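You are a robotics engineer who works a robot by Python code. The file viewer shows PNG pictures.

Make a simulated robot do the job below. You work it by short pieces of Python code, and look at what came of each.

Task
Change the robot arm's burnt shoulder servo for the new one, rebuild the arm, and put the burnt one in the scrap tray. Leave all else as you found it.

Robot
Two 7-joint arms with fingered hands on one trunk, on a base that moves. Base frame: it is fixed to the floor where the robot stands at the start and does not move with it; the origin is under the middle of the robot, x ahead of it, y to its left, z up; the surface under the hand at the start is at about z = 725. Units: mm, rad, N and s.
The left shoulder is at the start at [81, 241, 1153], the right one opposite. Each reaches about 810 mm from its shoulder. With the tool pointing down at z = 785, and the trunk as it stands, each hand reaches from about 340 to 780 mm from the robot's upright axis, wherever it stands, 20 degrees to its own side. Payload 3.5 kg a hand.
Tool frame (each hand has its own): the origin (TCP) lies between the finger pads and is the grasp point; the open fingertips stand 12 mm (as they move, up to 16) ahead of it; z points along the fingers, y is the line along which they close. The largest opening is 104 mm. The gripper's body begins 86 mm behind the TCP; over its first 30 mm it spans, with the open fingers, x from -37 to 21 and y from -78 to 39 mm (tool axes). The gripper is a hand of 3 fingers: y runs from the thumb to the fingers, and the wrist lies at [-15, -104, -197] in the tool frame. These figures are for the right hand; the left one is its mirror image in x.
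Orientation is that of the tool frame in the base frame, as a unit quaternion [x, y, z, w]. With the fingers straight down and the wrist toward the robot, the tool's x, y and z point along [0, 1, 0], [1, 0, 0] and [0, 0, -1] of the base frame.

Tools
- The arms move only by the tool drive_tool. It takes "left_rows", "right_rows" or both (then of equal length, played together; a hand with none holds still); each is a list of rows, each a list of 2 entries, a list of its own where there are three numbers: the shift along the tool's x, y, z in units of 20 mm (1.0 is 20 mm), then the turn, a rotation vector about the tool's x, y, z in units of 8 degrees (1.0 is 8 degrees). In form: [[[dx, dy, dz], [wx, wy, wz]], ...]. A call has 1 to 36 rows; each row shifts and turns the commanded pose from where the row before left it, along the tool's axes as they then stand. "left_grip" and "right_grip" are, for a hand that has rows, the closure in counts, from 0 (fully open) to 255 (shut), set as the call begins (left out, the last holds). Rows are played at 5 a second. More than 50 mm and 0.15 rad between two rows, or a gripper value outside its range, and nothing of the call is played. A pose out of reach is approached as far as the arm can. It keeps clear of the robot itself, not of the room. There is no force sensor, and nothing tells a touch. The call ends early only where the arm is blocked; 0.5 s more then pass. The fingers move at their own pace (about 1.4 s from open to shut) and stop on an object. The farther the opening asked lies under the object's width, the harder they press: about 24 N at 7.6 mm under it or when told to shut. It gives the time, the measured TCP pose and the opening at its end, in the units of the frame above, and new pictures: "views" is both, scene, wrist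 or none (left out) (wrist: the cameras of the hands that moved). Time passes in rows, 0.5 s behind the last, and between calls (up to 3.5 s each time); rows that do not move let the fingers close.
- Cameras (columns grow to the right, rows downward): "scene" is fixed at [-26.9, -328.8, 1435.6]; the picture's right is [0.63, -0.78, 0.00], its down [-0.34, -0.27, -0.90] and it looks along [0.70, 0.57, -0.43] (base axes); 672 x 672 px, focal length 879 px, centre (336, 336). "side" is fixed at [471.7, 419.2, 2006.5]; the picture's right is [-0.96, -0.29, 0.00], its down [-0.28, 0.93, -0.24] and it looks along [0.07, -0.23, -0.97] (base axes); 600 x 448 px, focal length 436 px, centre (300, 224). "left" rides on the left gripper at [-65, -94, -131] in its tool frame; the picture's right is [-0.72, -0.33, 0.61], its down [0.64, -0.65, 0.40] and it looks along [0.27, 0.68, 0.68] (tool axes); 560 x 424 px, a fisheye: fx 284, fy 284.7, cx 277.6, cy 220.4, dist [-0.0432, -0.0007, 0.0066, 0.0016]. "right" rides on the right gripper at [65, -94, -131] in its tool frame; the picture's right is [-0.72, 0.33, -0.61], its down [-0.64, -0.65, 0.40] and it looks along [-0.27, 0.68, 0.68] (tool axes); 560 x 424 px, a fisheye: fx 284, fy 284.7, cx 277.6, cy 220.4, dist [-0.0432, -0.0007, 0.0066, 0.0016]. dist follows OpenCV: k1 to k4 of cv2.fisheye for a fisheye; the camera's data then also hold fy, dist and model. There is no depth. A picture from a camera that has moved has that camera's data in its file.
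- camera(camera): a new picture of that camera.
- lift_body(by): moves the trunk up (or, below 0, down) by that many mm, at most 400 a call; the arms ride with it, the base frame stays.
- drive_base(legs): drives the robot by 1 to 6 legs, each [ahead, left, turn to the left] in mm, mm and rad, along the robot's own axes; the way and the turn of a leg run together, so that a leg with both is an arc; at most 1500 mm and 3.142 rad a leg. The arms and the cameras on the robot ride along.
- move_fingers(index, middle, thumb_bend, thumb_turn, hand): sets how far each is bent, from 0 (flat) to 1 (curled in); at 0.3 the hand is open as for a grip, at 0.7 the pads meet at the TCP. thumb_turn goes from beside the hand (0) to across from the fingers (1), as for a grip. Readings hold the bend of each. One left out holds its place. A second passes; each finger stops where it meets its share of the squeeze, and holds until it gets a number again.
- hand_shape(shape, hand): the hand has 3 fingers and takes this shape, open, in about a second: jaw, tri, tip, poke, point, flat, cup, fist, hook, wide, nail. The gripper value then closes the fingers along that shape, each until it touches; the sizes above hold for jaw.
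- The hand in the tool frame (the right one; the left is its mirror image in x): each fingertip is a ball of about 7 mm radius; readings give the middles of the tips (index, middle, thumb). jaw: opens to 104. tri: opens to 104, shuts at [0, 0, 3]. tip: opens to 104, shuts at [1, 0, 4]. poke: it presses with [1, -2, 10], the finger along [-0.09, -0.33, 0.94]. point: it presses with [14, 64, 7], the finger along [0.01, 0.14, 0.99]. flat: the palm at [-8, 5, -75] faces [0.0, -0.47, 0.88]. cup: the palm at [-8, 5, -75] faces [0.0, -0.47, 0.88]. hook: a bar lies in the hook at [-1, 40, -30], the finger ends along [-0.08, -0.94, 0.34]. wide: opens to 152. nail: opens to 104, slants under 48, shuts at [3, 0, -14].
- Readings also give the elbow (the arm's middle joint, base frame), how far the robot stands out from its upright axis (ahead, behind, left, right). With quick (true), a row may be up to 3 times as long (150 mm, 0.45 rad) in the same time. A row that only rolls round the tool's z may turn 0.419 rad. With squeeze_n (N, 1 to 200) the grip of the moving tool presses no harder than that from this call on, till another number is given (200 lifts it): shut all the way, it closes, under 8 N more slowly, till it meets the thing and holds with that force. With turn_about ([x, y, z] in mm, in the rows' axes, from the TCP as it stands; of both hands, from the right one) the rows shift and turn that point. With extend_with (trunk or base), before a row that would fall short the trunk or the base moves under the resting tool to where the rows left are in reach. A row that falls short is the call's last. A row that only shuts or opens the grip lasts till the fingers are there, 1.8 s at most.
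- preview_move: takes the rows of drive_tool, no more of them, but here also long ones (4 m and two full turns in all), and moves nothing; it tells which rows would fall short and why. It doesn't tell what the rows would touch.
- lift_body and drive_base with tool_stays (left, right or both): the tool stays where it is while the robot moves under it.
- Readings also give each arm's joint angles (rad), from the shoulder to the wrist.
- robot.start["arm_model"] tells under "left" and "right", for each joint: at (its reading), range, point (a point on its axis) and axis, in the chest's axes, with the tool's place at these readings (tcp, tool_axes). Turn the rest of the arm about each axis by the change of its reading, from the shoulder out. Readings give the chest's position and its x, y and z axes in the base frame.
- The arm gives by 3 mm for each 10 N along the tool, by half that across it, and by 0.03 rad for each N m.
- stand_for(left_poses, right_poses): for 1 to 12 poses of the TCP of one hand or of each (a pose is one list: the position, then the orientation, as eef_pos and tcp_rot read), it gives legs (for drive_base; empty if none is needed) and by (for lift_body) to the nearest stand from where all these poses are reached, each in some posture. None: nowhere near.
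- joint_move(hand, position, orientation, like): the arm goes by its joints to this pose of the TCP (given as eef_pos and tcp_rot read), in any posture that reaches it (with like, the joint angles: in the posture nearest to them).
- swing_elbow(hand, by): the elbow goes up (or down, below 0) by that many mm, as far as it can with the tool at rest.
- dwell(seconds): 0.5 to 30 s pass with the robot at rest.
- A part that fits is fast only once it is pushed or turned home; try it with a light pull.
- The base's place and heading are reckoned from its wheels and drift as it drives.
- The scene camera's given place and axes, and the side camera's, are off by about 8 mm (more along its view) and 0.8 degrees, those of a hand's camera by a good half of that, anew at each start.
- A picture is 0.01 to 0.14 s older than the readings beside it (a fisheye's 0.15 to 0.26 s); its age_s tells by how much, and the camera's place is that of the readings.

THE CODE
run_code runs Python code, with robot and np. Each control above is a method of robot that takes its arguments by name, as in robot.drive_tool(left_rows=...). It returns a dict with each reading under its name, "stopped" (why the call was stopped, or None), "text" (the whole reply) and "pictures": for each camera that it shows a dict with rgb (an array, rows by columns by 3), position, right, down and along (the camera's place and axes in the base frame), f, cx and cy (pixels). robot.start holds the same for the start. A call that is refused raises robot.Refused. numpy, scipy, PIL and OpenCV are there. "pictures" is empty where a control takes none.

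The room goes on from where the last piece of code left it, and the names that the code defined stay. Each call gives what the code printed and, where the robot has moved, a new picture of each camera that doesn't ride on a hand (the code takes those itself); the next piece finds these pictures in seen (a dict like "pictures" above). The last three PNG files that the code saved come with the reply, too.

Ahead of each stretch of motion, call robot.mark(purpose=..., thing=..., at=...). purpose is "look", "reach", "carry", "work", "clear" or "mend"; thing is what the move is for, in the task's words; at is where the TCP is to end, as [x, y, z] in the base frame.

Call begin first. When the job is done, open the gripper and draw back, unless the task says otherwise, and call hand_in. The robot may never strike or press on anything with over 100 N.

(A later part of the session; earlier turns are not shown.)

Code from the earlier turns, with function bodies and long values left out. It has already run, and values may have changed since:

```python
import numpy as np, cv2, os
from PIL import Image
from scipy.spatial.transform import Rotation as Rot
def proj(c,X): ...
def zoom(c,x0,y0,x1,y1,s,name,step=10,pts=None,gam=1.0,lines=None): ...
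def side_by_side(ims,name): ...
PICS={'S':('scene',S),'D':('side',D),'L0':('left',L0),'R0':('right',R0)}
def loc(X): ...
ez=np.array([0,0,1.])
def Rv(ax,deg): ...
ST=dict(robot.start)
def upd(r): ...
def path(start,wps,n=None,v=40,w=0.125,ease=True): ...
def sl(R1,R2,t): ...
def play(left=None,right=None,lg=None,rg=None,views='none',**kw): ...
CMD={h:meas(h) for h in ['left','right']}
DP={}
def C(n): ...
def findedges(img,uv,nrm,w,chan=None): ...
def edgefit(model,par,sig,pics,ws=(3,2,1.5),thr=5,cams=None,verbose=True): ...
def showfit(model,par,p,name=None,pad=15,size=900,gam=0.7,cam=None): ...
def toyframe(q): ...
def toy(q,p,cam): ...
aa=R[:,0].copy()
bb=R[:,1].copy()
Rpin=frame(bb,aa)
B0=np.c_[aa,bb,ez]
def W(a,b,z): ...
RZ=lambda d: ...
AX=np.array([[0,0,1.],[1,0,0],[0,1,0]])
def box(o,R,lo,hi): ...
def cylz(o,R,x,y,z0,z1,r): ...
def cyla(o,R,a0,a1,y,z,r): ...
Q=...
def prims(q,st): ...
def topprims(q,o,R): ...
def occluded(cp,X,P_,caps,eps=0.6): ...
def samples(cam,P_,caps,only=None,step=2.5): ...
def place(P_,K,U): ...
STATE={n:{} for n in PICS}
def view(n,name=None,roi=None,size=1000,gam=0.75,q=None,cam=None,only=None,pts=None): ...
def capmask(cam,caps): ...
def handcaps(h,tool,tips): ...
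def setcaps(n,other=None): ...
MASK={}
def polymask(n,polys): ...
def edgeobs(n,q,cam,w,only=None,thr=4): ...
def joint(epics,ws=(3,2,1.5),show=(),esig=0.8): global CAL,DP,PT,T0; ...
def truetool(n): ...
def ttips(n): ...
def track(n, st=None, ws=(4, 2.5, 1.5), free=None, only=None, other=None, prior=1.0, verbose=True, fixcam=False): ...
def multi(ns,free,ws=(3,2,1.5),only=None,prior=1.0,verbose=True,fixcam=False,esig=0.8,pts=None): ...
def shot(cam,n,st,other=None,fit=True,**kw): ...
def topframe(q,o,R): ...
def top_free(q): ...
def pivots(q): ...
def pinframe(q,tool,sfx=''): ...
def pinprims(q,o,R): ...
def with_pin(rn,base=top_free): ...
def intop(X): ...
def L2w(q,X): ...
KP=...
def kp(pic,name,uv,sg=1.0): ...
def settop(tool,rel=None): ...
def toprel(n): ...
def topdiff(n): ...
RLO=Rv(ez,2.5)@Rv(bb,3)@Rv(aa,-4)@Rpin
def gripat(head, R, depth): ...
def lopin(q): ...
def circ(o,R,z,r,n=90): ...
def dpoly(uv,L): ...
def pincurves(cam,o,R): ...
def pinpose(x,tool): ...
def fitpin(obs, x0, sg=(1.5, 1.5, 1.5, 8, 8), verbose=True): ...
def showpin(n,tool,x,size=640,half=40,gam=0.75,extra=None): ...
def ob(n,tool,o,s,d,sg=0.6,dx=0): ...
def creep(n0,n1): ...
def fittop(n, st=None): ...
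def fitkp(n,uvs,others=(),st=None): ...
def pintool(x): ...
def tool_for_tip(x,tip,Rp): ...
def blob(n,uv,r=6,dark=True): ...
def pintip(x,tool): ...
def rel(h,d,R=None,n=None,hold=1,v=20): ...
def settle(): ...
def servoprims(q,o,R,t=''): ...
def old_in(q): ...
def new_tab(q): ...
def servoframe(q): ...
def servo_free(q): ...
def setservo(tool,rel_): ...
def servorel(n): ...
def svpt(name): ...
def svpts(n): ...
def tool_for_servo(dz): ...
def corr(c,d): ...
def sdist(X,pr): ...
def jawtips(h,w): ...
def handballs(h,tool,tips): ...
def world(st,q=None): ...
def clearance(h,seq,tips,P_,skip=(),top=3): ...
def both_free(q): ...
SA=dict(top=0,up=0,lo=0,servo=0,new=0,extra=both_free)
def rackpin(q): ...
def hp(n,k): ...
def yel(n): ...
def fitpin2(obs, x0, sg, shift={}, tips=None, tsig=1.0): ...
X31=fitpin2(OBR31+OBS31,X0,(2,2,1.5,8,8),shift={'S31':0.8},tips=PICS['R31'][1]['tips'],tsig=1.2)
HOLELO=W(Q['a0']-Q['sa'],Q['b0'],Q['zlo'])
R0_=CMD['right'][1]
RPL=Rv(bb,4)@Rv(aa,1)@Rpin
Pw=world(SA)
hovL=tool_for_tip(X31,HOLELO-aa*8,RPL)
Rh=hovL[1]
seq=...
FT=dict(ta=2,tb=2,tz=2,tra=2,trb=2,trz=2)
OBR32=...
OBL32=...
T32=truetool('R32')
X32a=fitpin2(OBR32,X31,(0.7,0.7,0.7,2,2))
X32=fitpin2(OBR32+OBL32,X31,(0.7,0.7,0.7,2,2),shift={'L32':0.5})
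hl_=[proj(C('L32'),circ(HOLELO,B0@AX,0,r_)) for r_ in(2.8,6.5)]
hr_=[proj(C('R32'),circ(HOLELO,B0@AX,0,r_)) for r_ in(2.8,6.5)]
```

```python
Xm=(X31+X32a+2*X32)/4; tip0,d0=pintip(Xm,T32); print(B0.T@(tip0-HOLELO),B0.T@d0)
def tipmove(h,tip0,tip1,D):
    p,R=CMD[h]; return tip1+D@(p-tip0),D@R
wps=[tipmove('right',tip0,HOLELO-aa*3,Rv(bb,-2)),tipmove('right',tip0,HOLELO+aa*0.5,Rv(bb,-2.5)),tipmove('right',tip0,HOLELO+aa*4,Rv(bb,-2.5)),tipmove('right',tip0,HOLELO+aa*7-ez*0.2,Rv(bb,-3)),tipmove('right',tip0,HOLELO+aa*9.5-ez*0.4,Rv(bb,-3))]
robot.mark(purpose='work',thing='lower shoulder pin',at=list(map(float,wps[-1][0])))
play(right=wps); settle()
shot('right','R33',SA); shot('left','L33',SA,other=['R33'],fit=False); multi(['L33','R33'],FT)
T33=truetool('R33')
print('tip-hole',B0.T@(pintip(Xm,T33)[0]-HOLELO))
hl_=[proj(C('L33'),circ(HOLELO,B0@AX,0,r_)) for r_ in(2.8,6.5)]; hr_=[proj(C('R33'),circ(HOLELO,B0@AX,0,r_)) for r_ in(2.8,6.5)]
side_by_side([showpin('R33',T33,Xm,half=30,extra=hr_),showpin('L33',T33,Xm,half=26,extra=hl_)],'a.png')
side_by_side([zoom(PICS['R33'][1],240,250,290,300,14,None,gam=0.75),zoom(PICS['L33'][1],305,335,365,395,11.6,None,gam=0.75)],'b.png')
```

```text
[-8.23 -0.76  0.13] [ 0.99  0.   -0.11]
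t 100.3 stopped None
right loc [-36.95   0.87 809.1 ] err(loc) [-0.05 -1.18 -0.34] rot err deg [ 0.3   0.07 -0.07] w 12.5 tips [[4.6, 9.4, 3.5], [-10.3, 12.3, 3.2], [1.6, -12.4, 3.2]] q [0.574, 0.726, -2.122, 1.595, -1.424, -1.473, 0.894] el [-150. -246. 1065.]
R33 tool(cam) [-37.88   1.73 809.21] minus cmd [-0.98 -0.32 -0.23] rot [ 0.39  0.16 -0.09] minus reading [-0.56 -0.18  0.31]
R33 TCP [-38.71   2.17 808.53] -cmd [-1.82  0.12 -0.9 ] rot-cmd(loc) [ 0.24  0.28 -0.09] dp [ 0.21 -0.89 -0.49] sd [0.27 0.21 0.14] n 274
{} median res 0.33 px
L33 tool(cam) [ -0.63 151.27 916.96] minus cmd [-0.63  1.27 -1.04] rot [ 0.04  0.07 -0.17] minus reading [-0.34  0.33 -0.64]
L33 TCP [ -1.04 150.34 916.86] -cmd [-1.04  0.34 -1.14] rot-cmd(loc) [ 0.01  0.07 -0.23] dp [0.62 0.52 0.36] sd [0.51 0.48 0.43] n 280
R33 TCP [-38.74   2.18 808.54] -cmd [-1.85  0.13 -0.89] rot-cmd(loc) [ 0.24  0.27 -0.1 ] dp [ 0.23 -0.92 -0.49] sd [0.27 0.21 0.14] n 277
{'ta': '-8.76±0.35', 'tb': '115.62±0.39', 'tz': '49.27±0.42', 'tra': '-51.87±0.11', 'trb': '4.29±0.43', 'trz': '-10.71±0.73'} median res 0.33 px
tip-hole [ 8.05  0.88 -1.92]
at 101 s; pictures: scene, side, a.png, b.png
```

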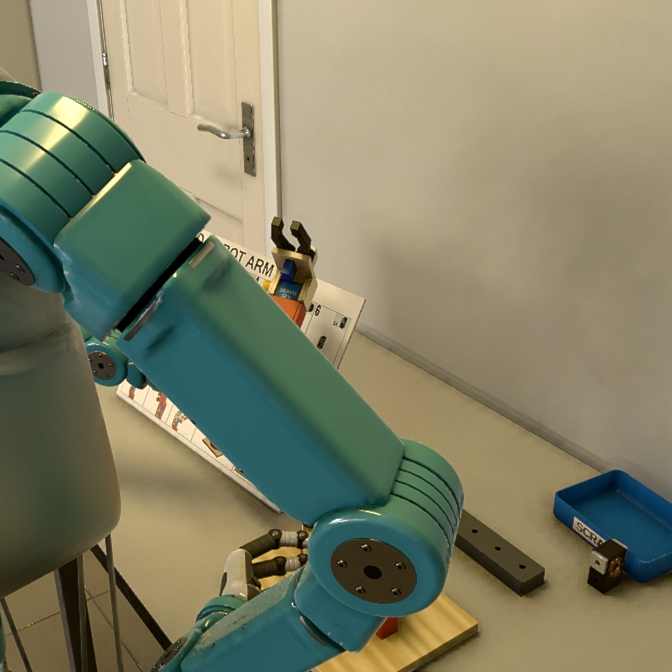

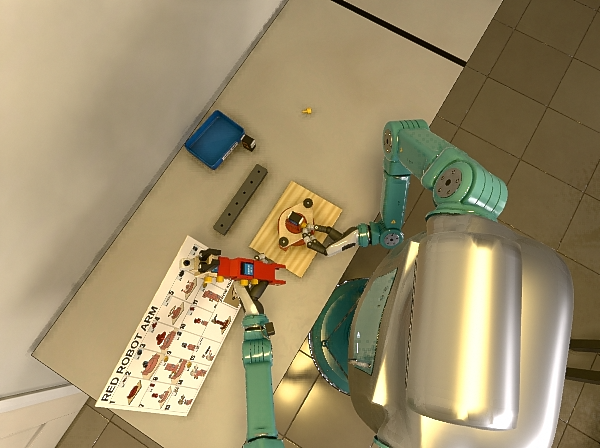

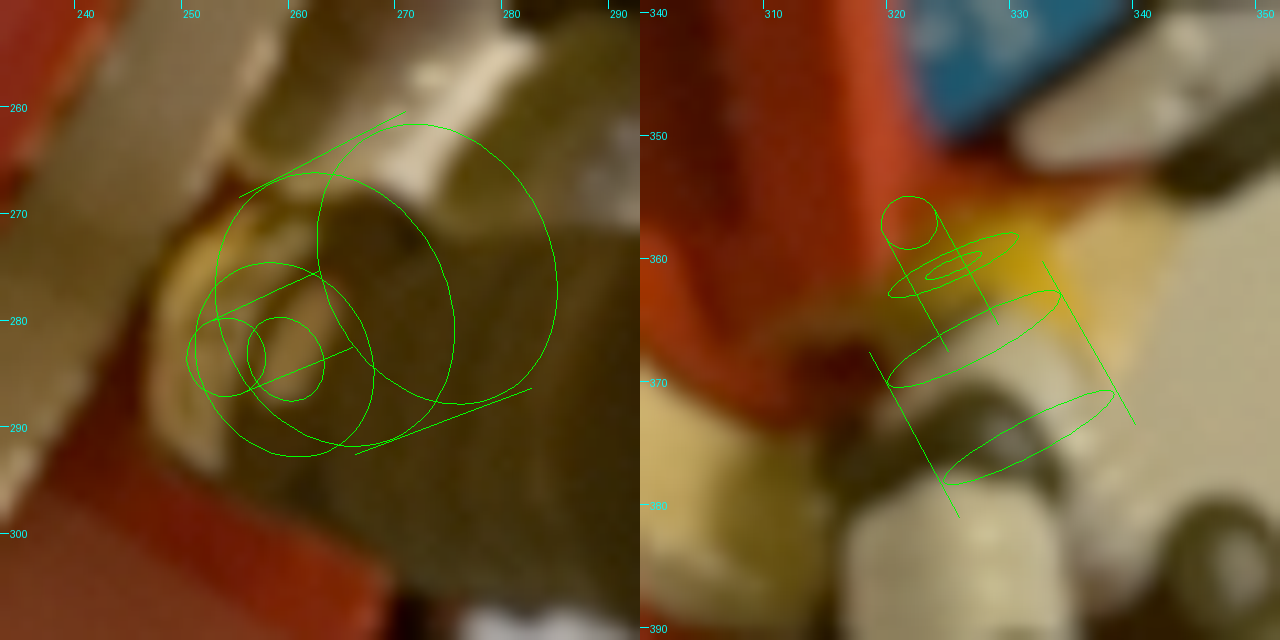

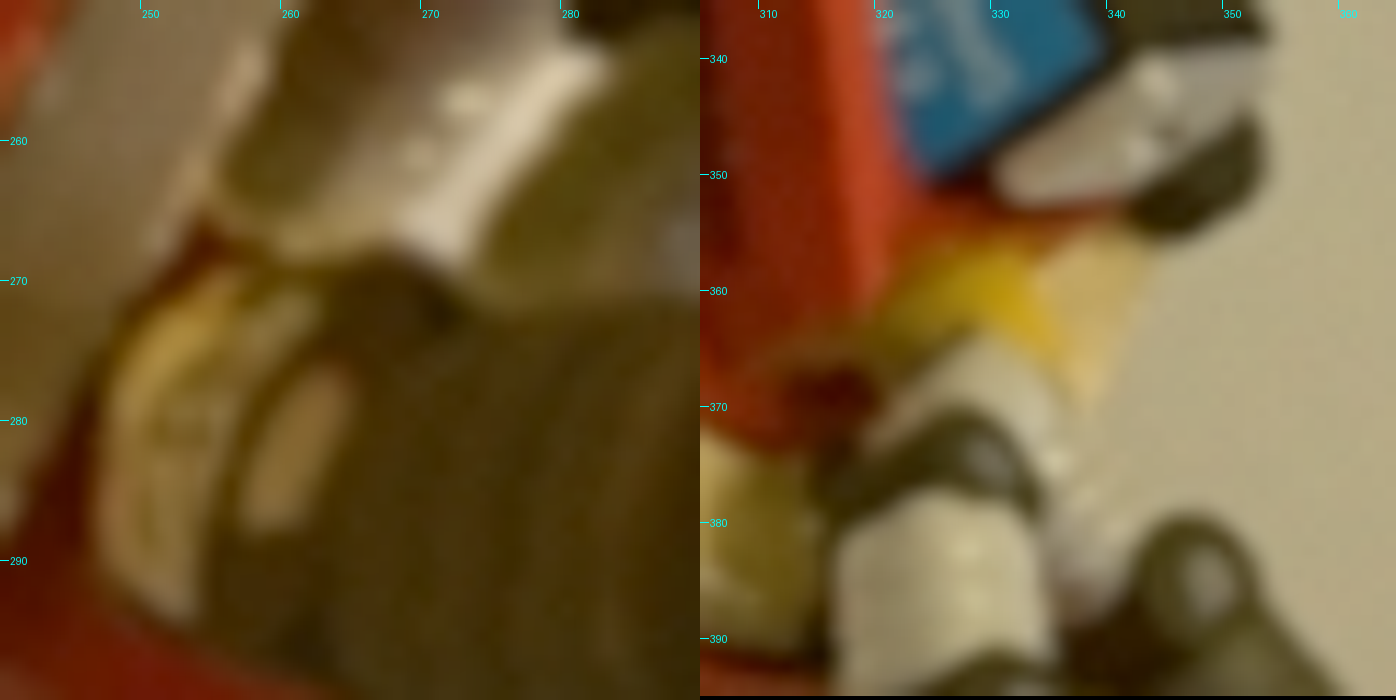

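```python
shot('left','L34',SA,other=['R33'],fit=False); shot('right','R34',SA,fit=False); shot('side','D34',SA,fit=False); shot('scene','S34',SA,other=['R34'],fit=False)
print(ST['t'],ST['left_fingertips'],ST['left_gripper_width'],ST['right_fingertips'])
up2=lambda n,s=1.25:Image.fromarray(PICS[n][1]['rgb']).resize((int(PICS[n][1]['rgb'].shape[1]*s),int(PICS[n][1]['rgb'].shape[0]*s)),Image.BICUBIC)
side_by_side([up2('L33'),up2('L34')],'a.png')
side_by_side([up2('R33'),up2('R34')],'b.png')
side_by_side([zoom(PICS['D32'][1],180,200,340,340,4.3,None,step=20),zoom(PICS['D34'][1],180,200,340,340,4.3,None,step=20)],'c.png')
```

```text
L34 tool(cam) [  0.01 150.84 916.99] minus cmd [ 0.01  0.84 -1.01] rot [ 0.    0.03 -0.19] minus reading [ 0.3  -0.1  -0.61]
R34 tool(cam) [-37.87   1.36 808.73] minus cmd [-0.98 -0.69 -0.71] rot [ 0.4   0.16 -0.11] minus reading [-0.55 -0.55 -0.17]
100.9 [[-4.7, 9.7, 1.8], [11.0, 5.7, 0.3], [-4.1, 2.2, -5.7]] 13.7 [[6.1, 5.5, 3.7], [-11.1, 10.7, 3.8], [0.4, -8.9, 3.1]]
at 105 s; pictures: a.png, b.png, c.png
```

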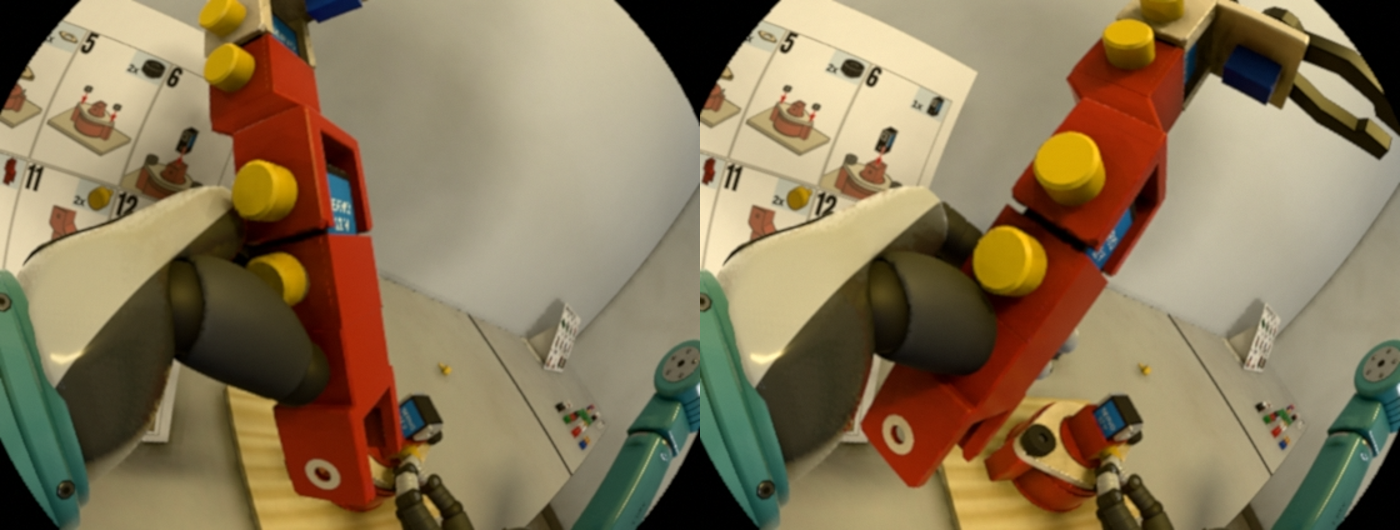

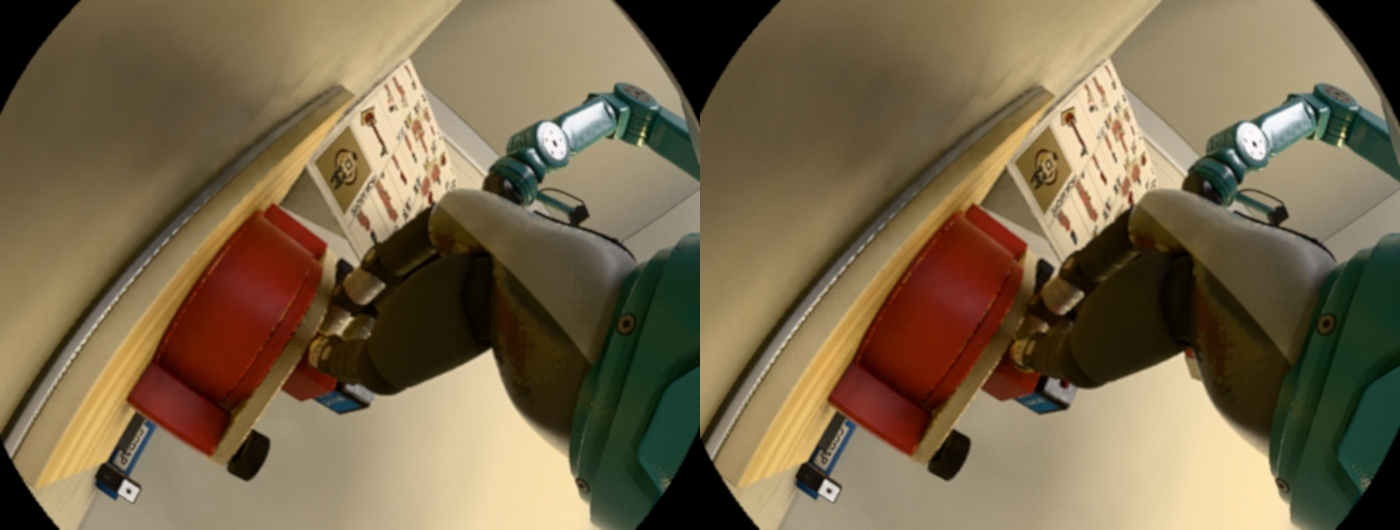

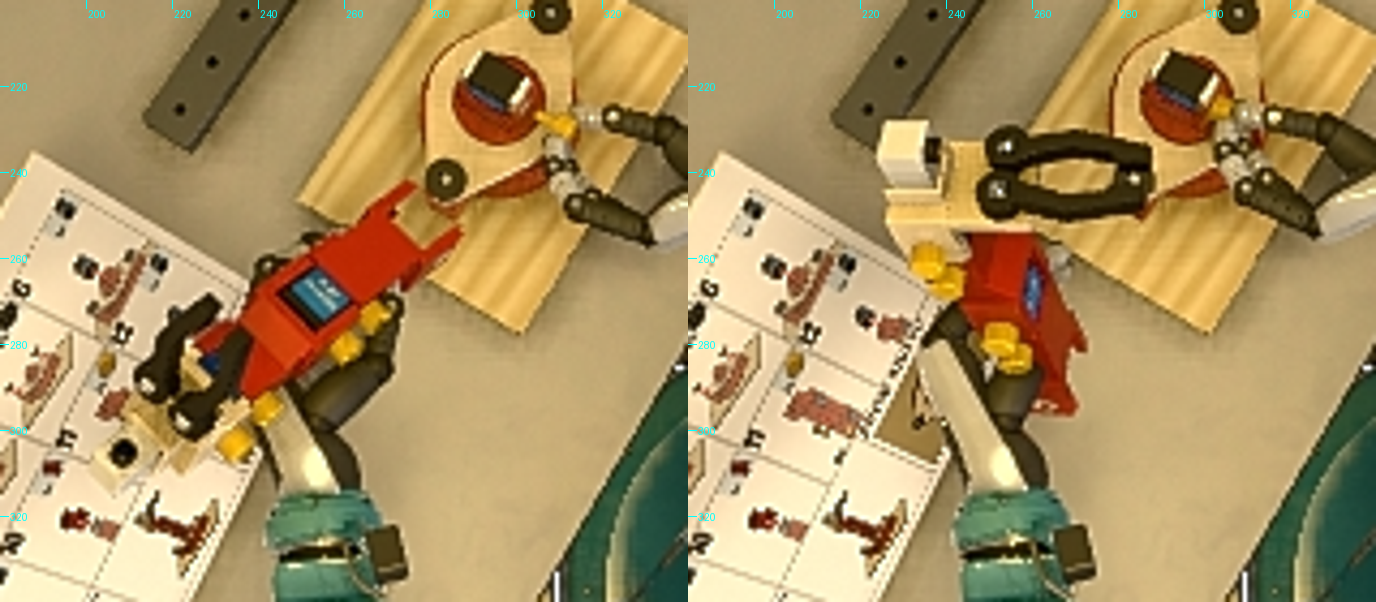

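```python
upd(robot.camera(camera='side'))
shot('left','L35',SA,other=['R33'],fit=False); shot('side','D35',SA,fit=False); shot('scene','S35',SA,other=['R34'],fit=False)
print(ST['t'],ST['left_fingertips'],ST['left_gripper_width'],ST['right_fingertips'])
side_by_side([up2('L35',1.4),up2('S35',0.9)],'a.png')
zoom(PICS['D35'][1],180,170,360,340,5,'c.png',step=20)
```

```text
L35 tool(cam) [ -1.71 151.37 917.87] minus cmd [-1.71  1.37 -0.13] rot [-0.1  -0.26 -0.1 ] minus reading [-1.42  0.43  0.27]
100.9 [[-4.7, 9.7, 1.8], [11.0, 5.7, 0.3], [-4.1, 2.2, -5.7]] 13.7 [[6.1, 5.5, 3.7], [-11.1, 10.7, 3.8], [0.4, -8.9, 3.1]]
at 109 s; pictures: a.png, c.png
```

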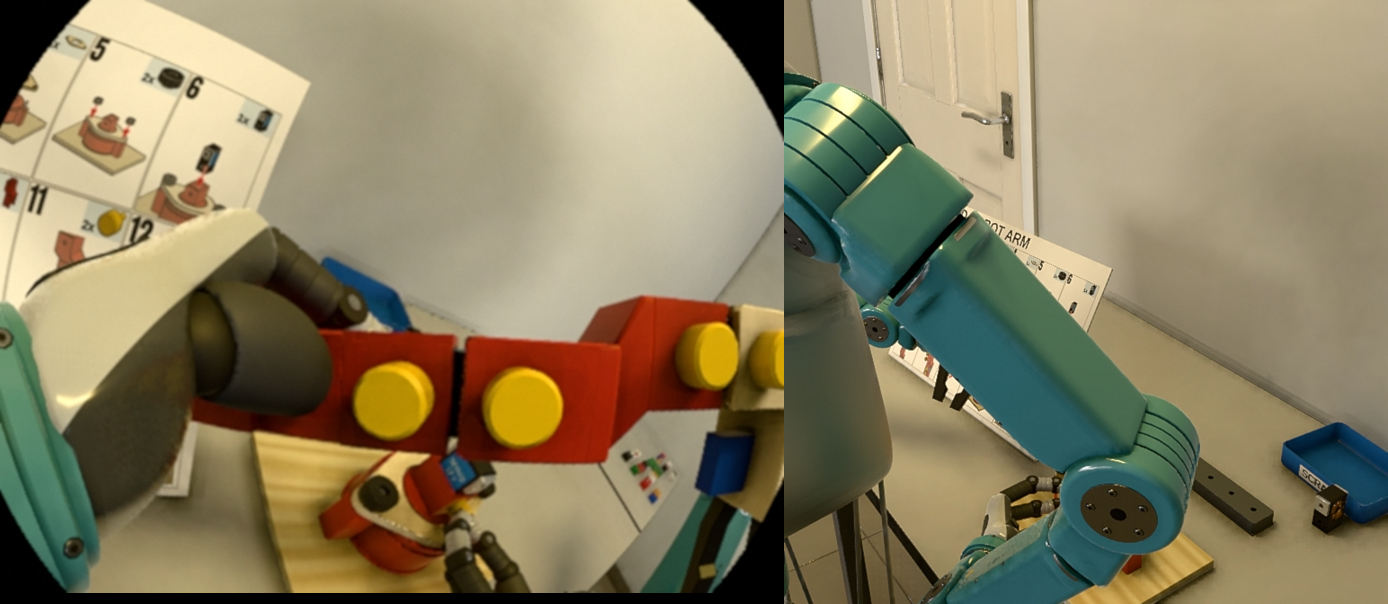

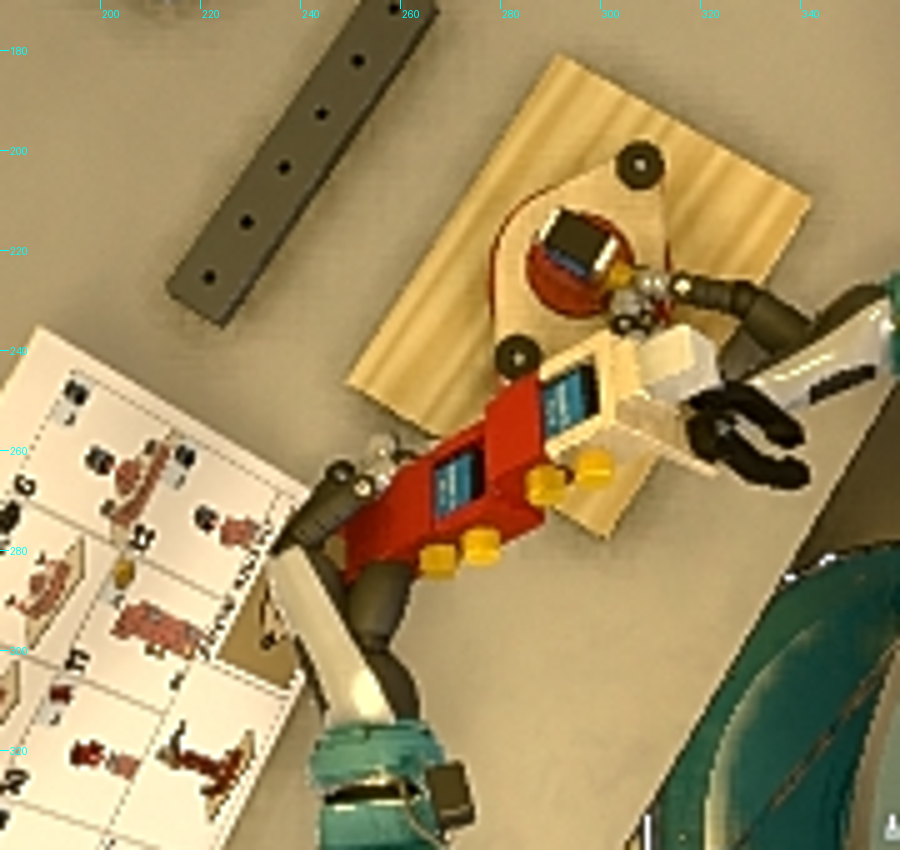

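```python
settle()
shot('left','L36',SA,other=['R33'],fit=False); shot('side','D36',SA,fit=False); shot('scene','S36',SA,other=['R34'],fit=False); shot('right','R36',SA,fit=False)
print(ST['t'],ST['left_fingertips'],ST['left_gripper_width'],ST['right_fingertips']); print(ST['text'])
side_by_side([up2('L36',1.25),up2('R36',1.25)],'a.png')
side_by_side([zoom(PICS['D36'][1],200,190,360,330,4.5,None,step=20),zoom(PICS['S36'][1],60,220,360,580,1.75,None,step=50)],'c.png')
```

```text
L36 tool(cam) [ -1.89 151.41 918.46] minus cmd [-1.89  1.41  0.46] rot [-0.24 -0.22 -0.1 ] minus reading [-1.58  0.37  1.06]
R36 tool(cam) [-39.     2.85 809.08] minus cmd [-2.11  0.8  -0.35] rot [-0.1  -0.14  0.05] minus reading [-1.34  1.23 -0.02]
113.3 [[-6.2, -5.8, 1.2], [10.6, -4.7, -2.6], [1.6, 19.5, -8.0]] 0.2 [[6.1, 1.2, 2.4], [-11.2, 8.9, 5.7], [-3.3, -7.5, 2.0]]
t: 113.3
left_eef_pos: [610.3, 275.9, 917.4]
left_tcp_rot: [0.607, 0.467, -0.508, 0.394]
left_gripper_width: 0.2
left_shape: jaw
left_bend: [0.73, 0.74, 0.76, 1.0]
left_fingertips: [[-6.2, -5.8, 1.2], [10.6, -4.7, -2.6], [1.6, 19.5, -8.0]]
left_joint angles: [0.761, 0.485, -1.543, 1.475, 0.716, 0.281, 1.524]
left_elbow: [438.0, 711.0, 1066.4]
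right_eef_pos: [536.9, 140.5, 809.1]
right_tcp_rot: [0.109, 0.731, -0.088, 0.668]
right_gripper_width: 0.0
right_shape: jaw
right_bend: [0.71, 0.67, 0.71, 1.0]
right_fingertips: [[6.1, 1.2, 2.4], [-11.2, 8.9, 5.7], [-3.3, -7.5, 2.0]]
right_joint angles: [0.571, 0.726, -2.122, 1.593, -1.429, -1.477, 0.887]
right_elbow: [364.1, -68.0, 1065.1]
trunk travel left (down, up): [-380.0, 374.0]
robot x, y, heading: [214.6, 359.8, 0.007]
stands out: [458.0, 240.0, 421.0, 499.0]
chest position: [242.1, 353.9, 1285.2]
chest axes: [[0.9974, 0.001, -0.0724], [-0.001, 1.0, -0.0002], [0.0724, 0.0003, 0.9974]]
at 114 s; pictures: scene, side, a.png, c.png
```

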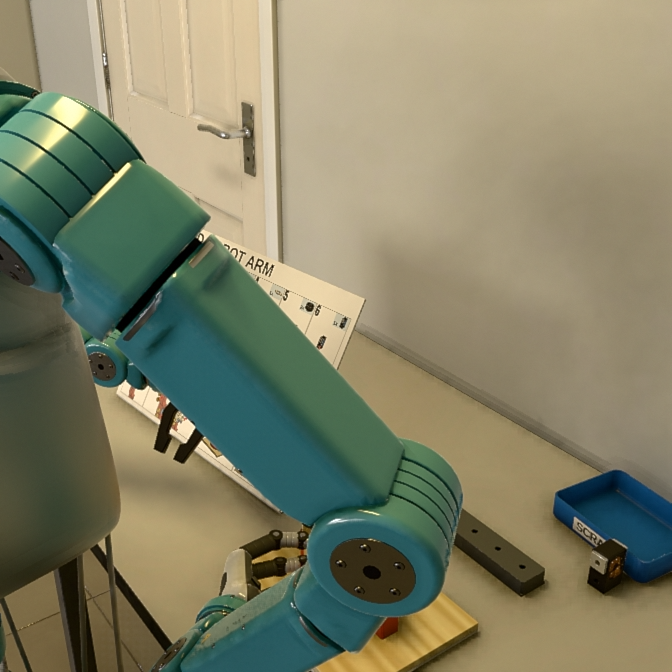

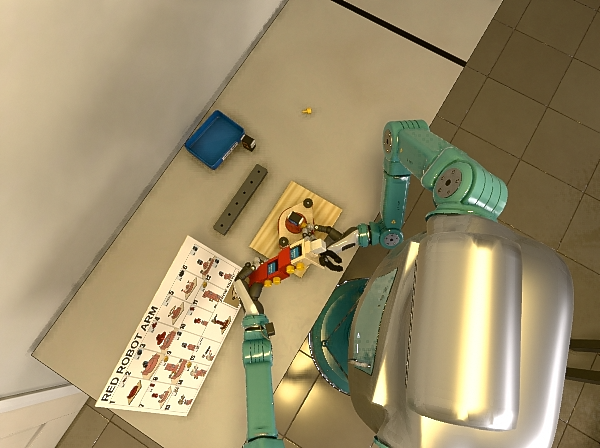

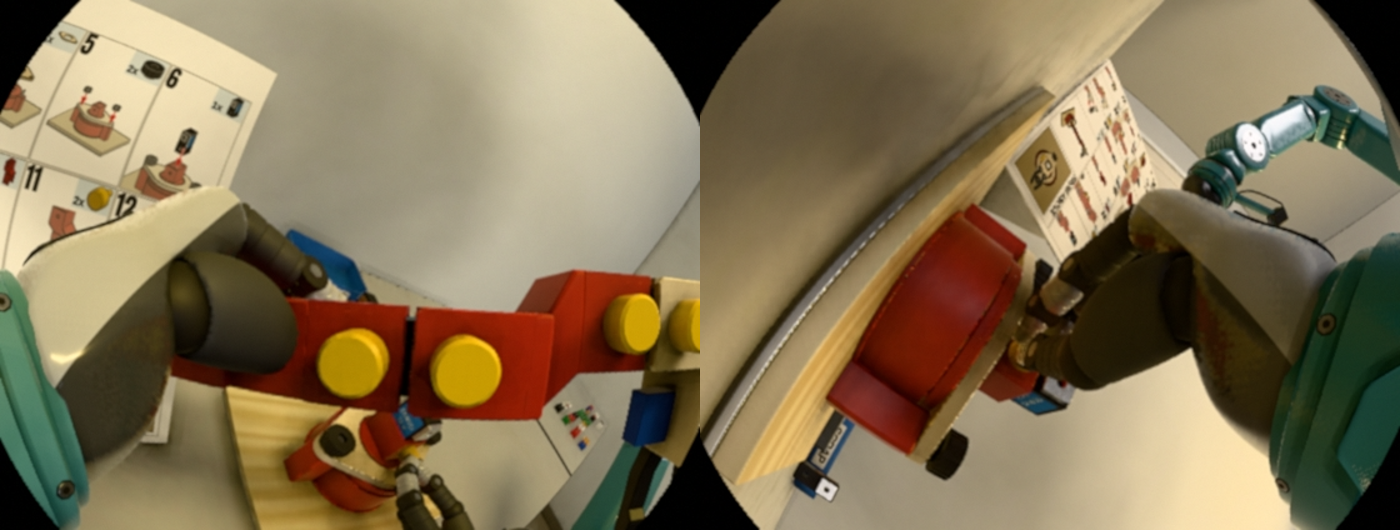

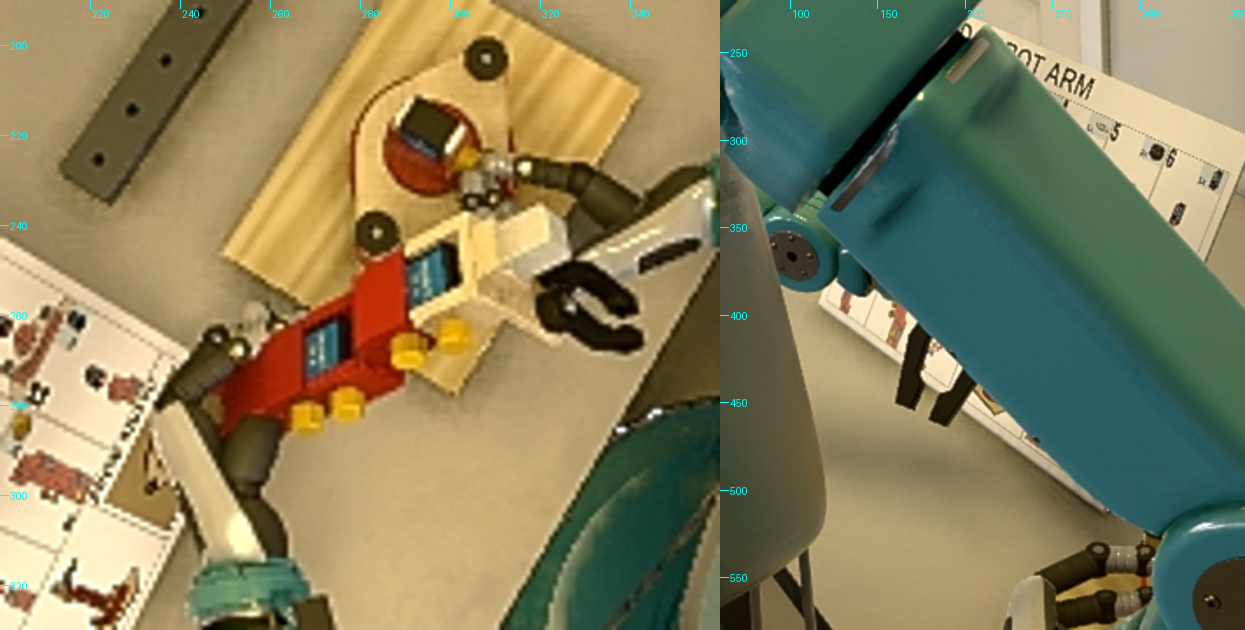

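```python
for k in('elo','eup','wlo','wup'): KP[k+'c']=np.array(KP[k])+[5,0,0]
keys=['ta','tb','tz','tra','trb','trz']
DP['L36']=DP['L33'].copy()
Q.update(ta=30,tb=170,tz=40,tra=60,trb=-30,trz=20)
fitkp('L36',dict(elo=(279,293),eup=(372,298),wlo=(510,258)),others=[kp('D36',k,uv,1.0) for k,uv in dict(eloc=(268.2,282.7),eupc=(277.1,279.8),wloc=(290.7,268.2),wupc=(300.7,264.9)).items()])
print({k:round(Q[k],1) for k in keys})
multi(['L36','D36'],dict(ta=3,tb=3,tz=3,tra=3,trb=3,trz=3))
oT,RT=topframe(Q,W(Q['a0'],Q['b0'],0),B0@RZ(Q['yaw']))
print('axes in local',(B0.T@RT).round(2)); print('tips in top',[intop(t).round(1) for t in ttips('L36')])
for z in(829,884,943,1029,1080): print(z,loc(oT+RT@np.array([0,0,z])).round())
view('L36','a.png',roi=(100,140,560,424),size=1300)
view('D36','b.png',roi=(225,220,350,320),size=1100)
shot('left','L37',SA,other=['R33'],fit=False)
g0,g1=[cv2.cvtColor(PICS[n][1]['rgb'],cv2.COLOR_RGB2GRAY) for n in('L36','L37')]
def shiftat(n0,n1,pts,h=25):
    g0,g1=[cv2.cvtColor(PICS[n][1]['rgb'],cv2.COLOR_RGB2GRAY) for n in(n0,n1)]; out=[]
    for (x,y) in pts:
        t=g0[y-h:y+h,x-h:x+h]; m=cv2.matchTemplate(g1[y-h-15:y+h+15,x-h-15:x+h+15],t,cv2.TM_CCOEFF_NORMED); j,i=np.unravel_index(m.argmax(),m.shape); sub=lambda a,b,c:0.5*(a-c)/(a-2*b+c)
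        out.append((round(float(i-15+(sub(*m[j,i-1:i+2]) if 0<i<30 else 0)),1),round(float(j-15+(sub(*m[j-1:j+2,i]) if 0<j<30 else 0)),1),round(float(m.max()),2)))
    print('shift',n0,'->',n1,out)
for a_,b_ in(('L35','L36'),('L36','L37')): shiftat(a_,b_,[(295,290),(385,298),(500,258)],30)
```

```text
kp res [ 1.4 -0.8 -0.6  0.8 -0.9 -0.3  0.9  1.8  0.4  1.9  0.1  1.1 -0.6  1.1]
{'ta': np.float64(2.2), 'tb': np.float64(219.1), 'tz': np.float64(53.0), 'tra': np.float64(54.8), 'trb': np.float64(-3.6), 'trz': np.float64(-64.0)}
L36 TCP [ -0.83 149.16 916.97] -cmd [-0.83 -0.84 -1.03] rot-cmd(loc) [ 0.06 -0.31 -0.34] dp [0.49 0.44 2.81] sd [0.39 0.4  0.34] n 466
{'ta': '6.00±0.26', 'tb': '218.48±0.34', 'tz': '55.11±0.43', 'tra': '55.34±0.12', 'trb': '-5.75±0.18', 'trz': '-60.57±0.32'} median res 0.40 px
axes in local [[ 0.53  0.69 -0.5 ]
 [-0.77  0.14 -0.62]
 [-0.36  0.71  0.6 ]]
tips in top [array([ 40.2,  -1.9, 909.9]), array([ 41.4, -11.4, 895.5]), array([ 47.8,  12.9, 887.3])]
829 [ 14. 229. 890.]
884 [-14. 194. 923.]
943 [-43. 158. 959.]
1029 [ -86.  104. 1011.]
1080 [-111.   72. 1041.]
L37 tool(cam) [ -1.66 151.22 918.6 ] minus cmd [-1.66  1.22  0.6 ] rot [-0.31 -0.12 -0.05] minus reading [-1.35  0.19  1.2 ]
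shift L35 -> L36 [(1.0, 4.2, 0.99), (-0.9, 5.8, 1.0), (0.2, 4.4, 0.99)]
shift L36 -> L37 [(1.9, -5.0, 0.99), (2.8, -7.3, 0.99), (-2.5, -10.6, 0.98)]
at 117 s; pictures: a.png, b.png
```

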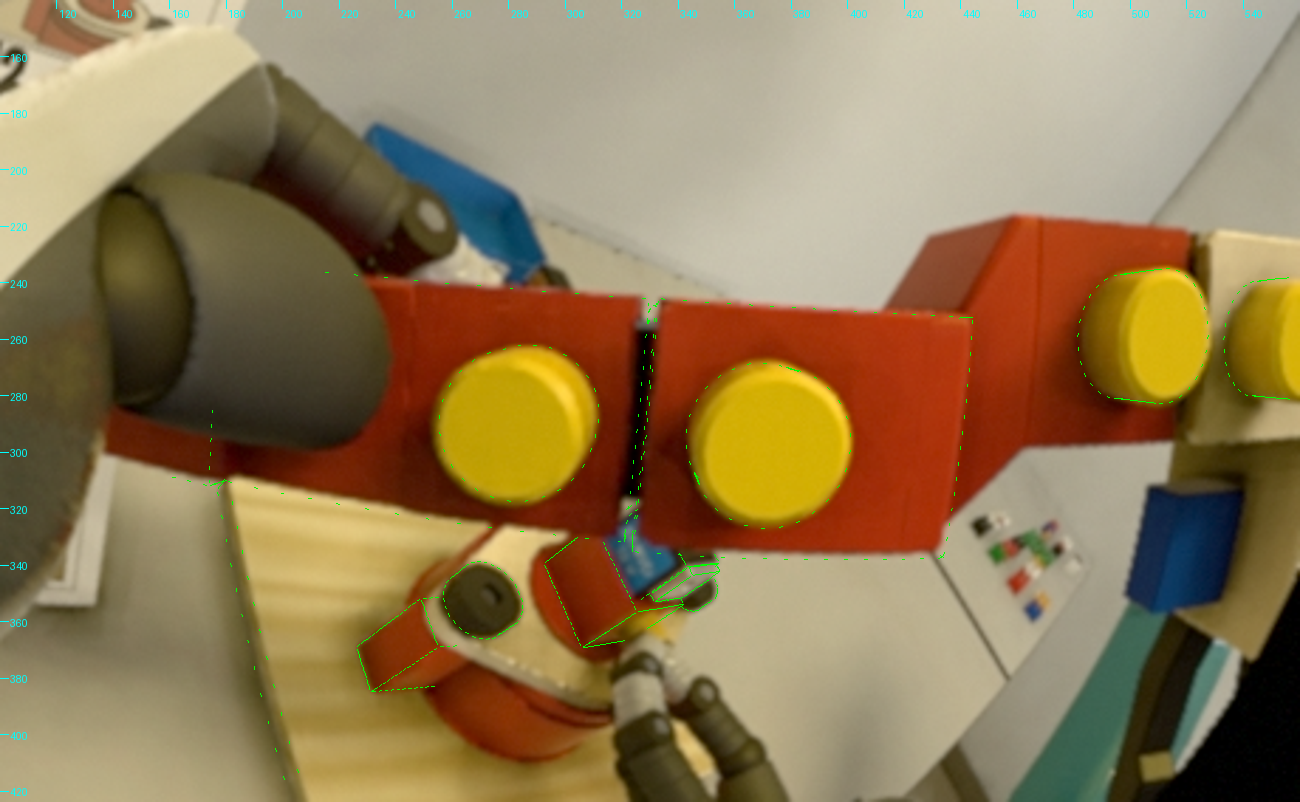

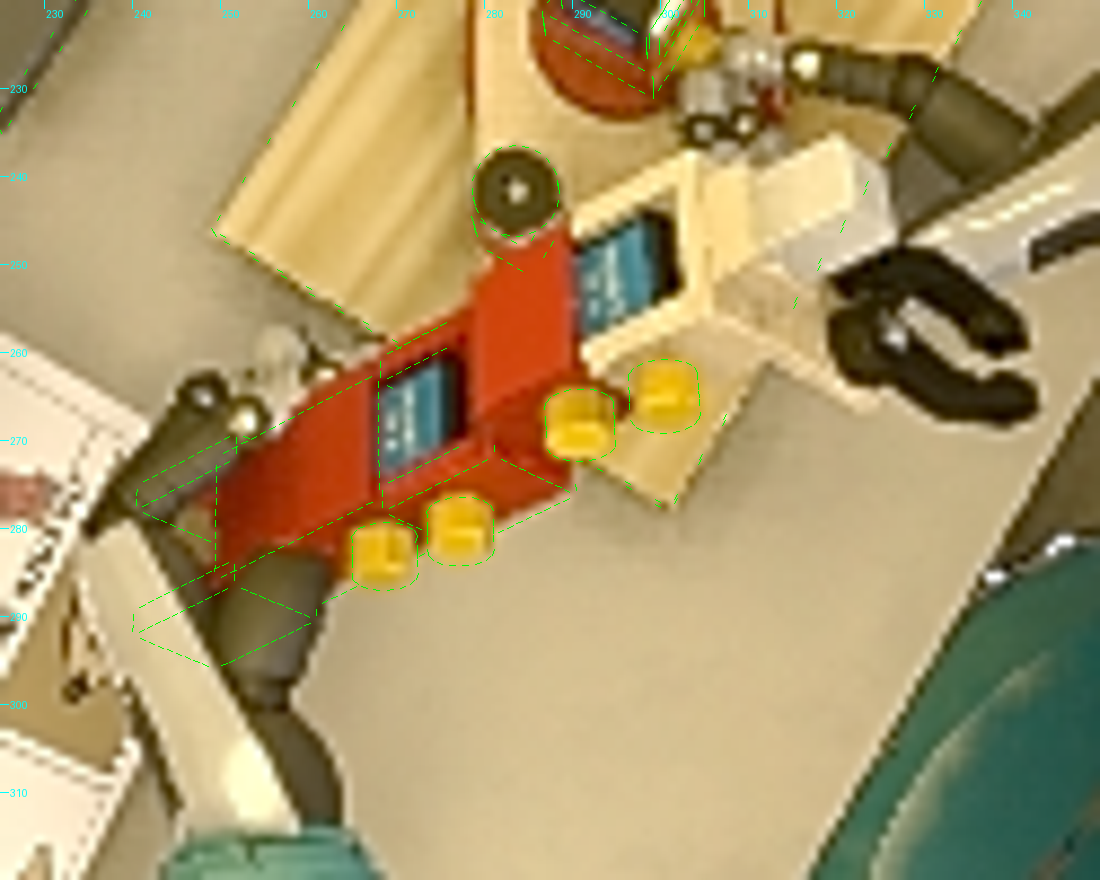

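```python
settle()
shot('left','L38',SA,other=['R33'],fit=False); shot('scene','S38',SA,other=['R34'],fit=False); shot('right','R38',SA,fit=False); shot('side','D38',SA,fit=False)
print(ST['t'],ST['left_fingertips'],ST['left_bend'],ST['right_fingertips'])
shiftat('L37','L38',[(295,290),(385,298),(500,258)],30)
shiftat('S31','S38',[(462,626)],16); shiftat('D32','D38',[(330,213),(306,203)],10)
DP['L38']=DP['L33'].copy(); STATE['L38']=dict(SA,lo=1)
side_by_side([view('L38',roi=(295,335,365,395),size=700),zoom(PICS['L38'][1],295,335,365,395,10,None,gam=0.75)],'a.png')
side_by_side([zoom(PICS['D38'][1],285,205,325,245,17,None),zoom(PICS['R38'][1],220,230,320,330,6.8,None,gam=0.7)],'b.png')
up2('L38',2).save('c.png')
```

```text
L38 tool(cam) [ -1.77 151.39 918.31] minus cmd [-1.77  1.39  0.31] rot [-0.2  -0.18 -0.12] minus reading [-1.9   0.45  0.21]
R38 tool(cam) [-38.92   2.34 808.94] minus cmd [-2.03  0.29 -0.5 ] rot [-0.09 -0.12  0.02] minus reading [-1.53  0.97  0.14]
121.5 [[-9.1, -4.5, 0.9], [11.0, -4.7, -1.8], [2.7, 19.6, -8.2]] [0.73, 0.74, 0.75, 1.0] [[5.6, 2.0, 4.3], [-12.6, 9.2, 4.6], [-3.3, -7.5, 2.0]]
shift L37 -> L38 [(-5.7, -2.8, 0.98), (-2.4, -1.8, 0.99), (3.9, -0.2, 0.99)]
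shift S31 -> S38 [(-0.1, -0.0, 1.0)]
shift D32 -> D38 [(-0.1, -0.0, 0.98), (0.0, -0.0, 0.99)]
at 122 s; pictures: scene, side, a.png, b.png, c.png
```

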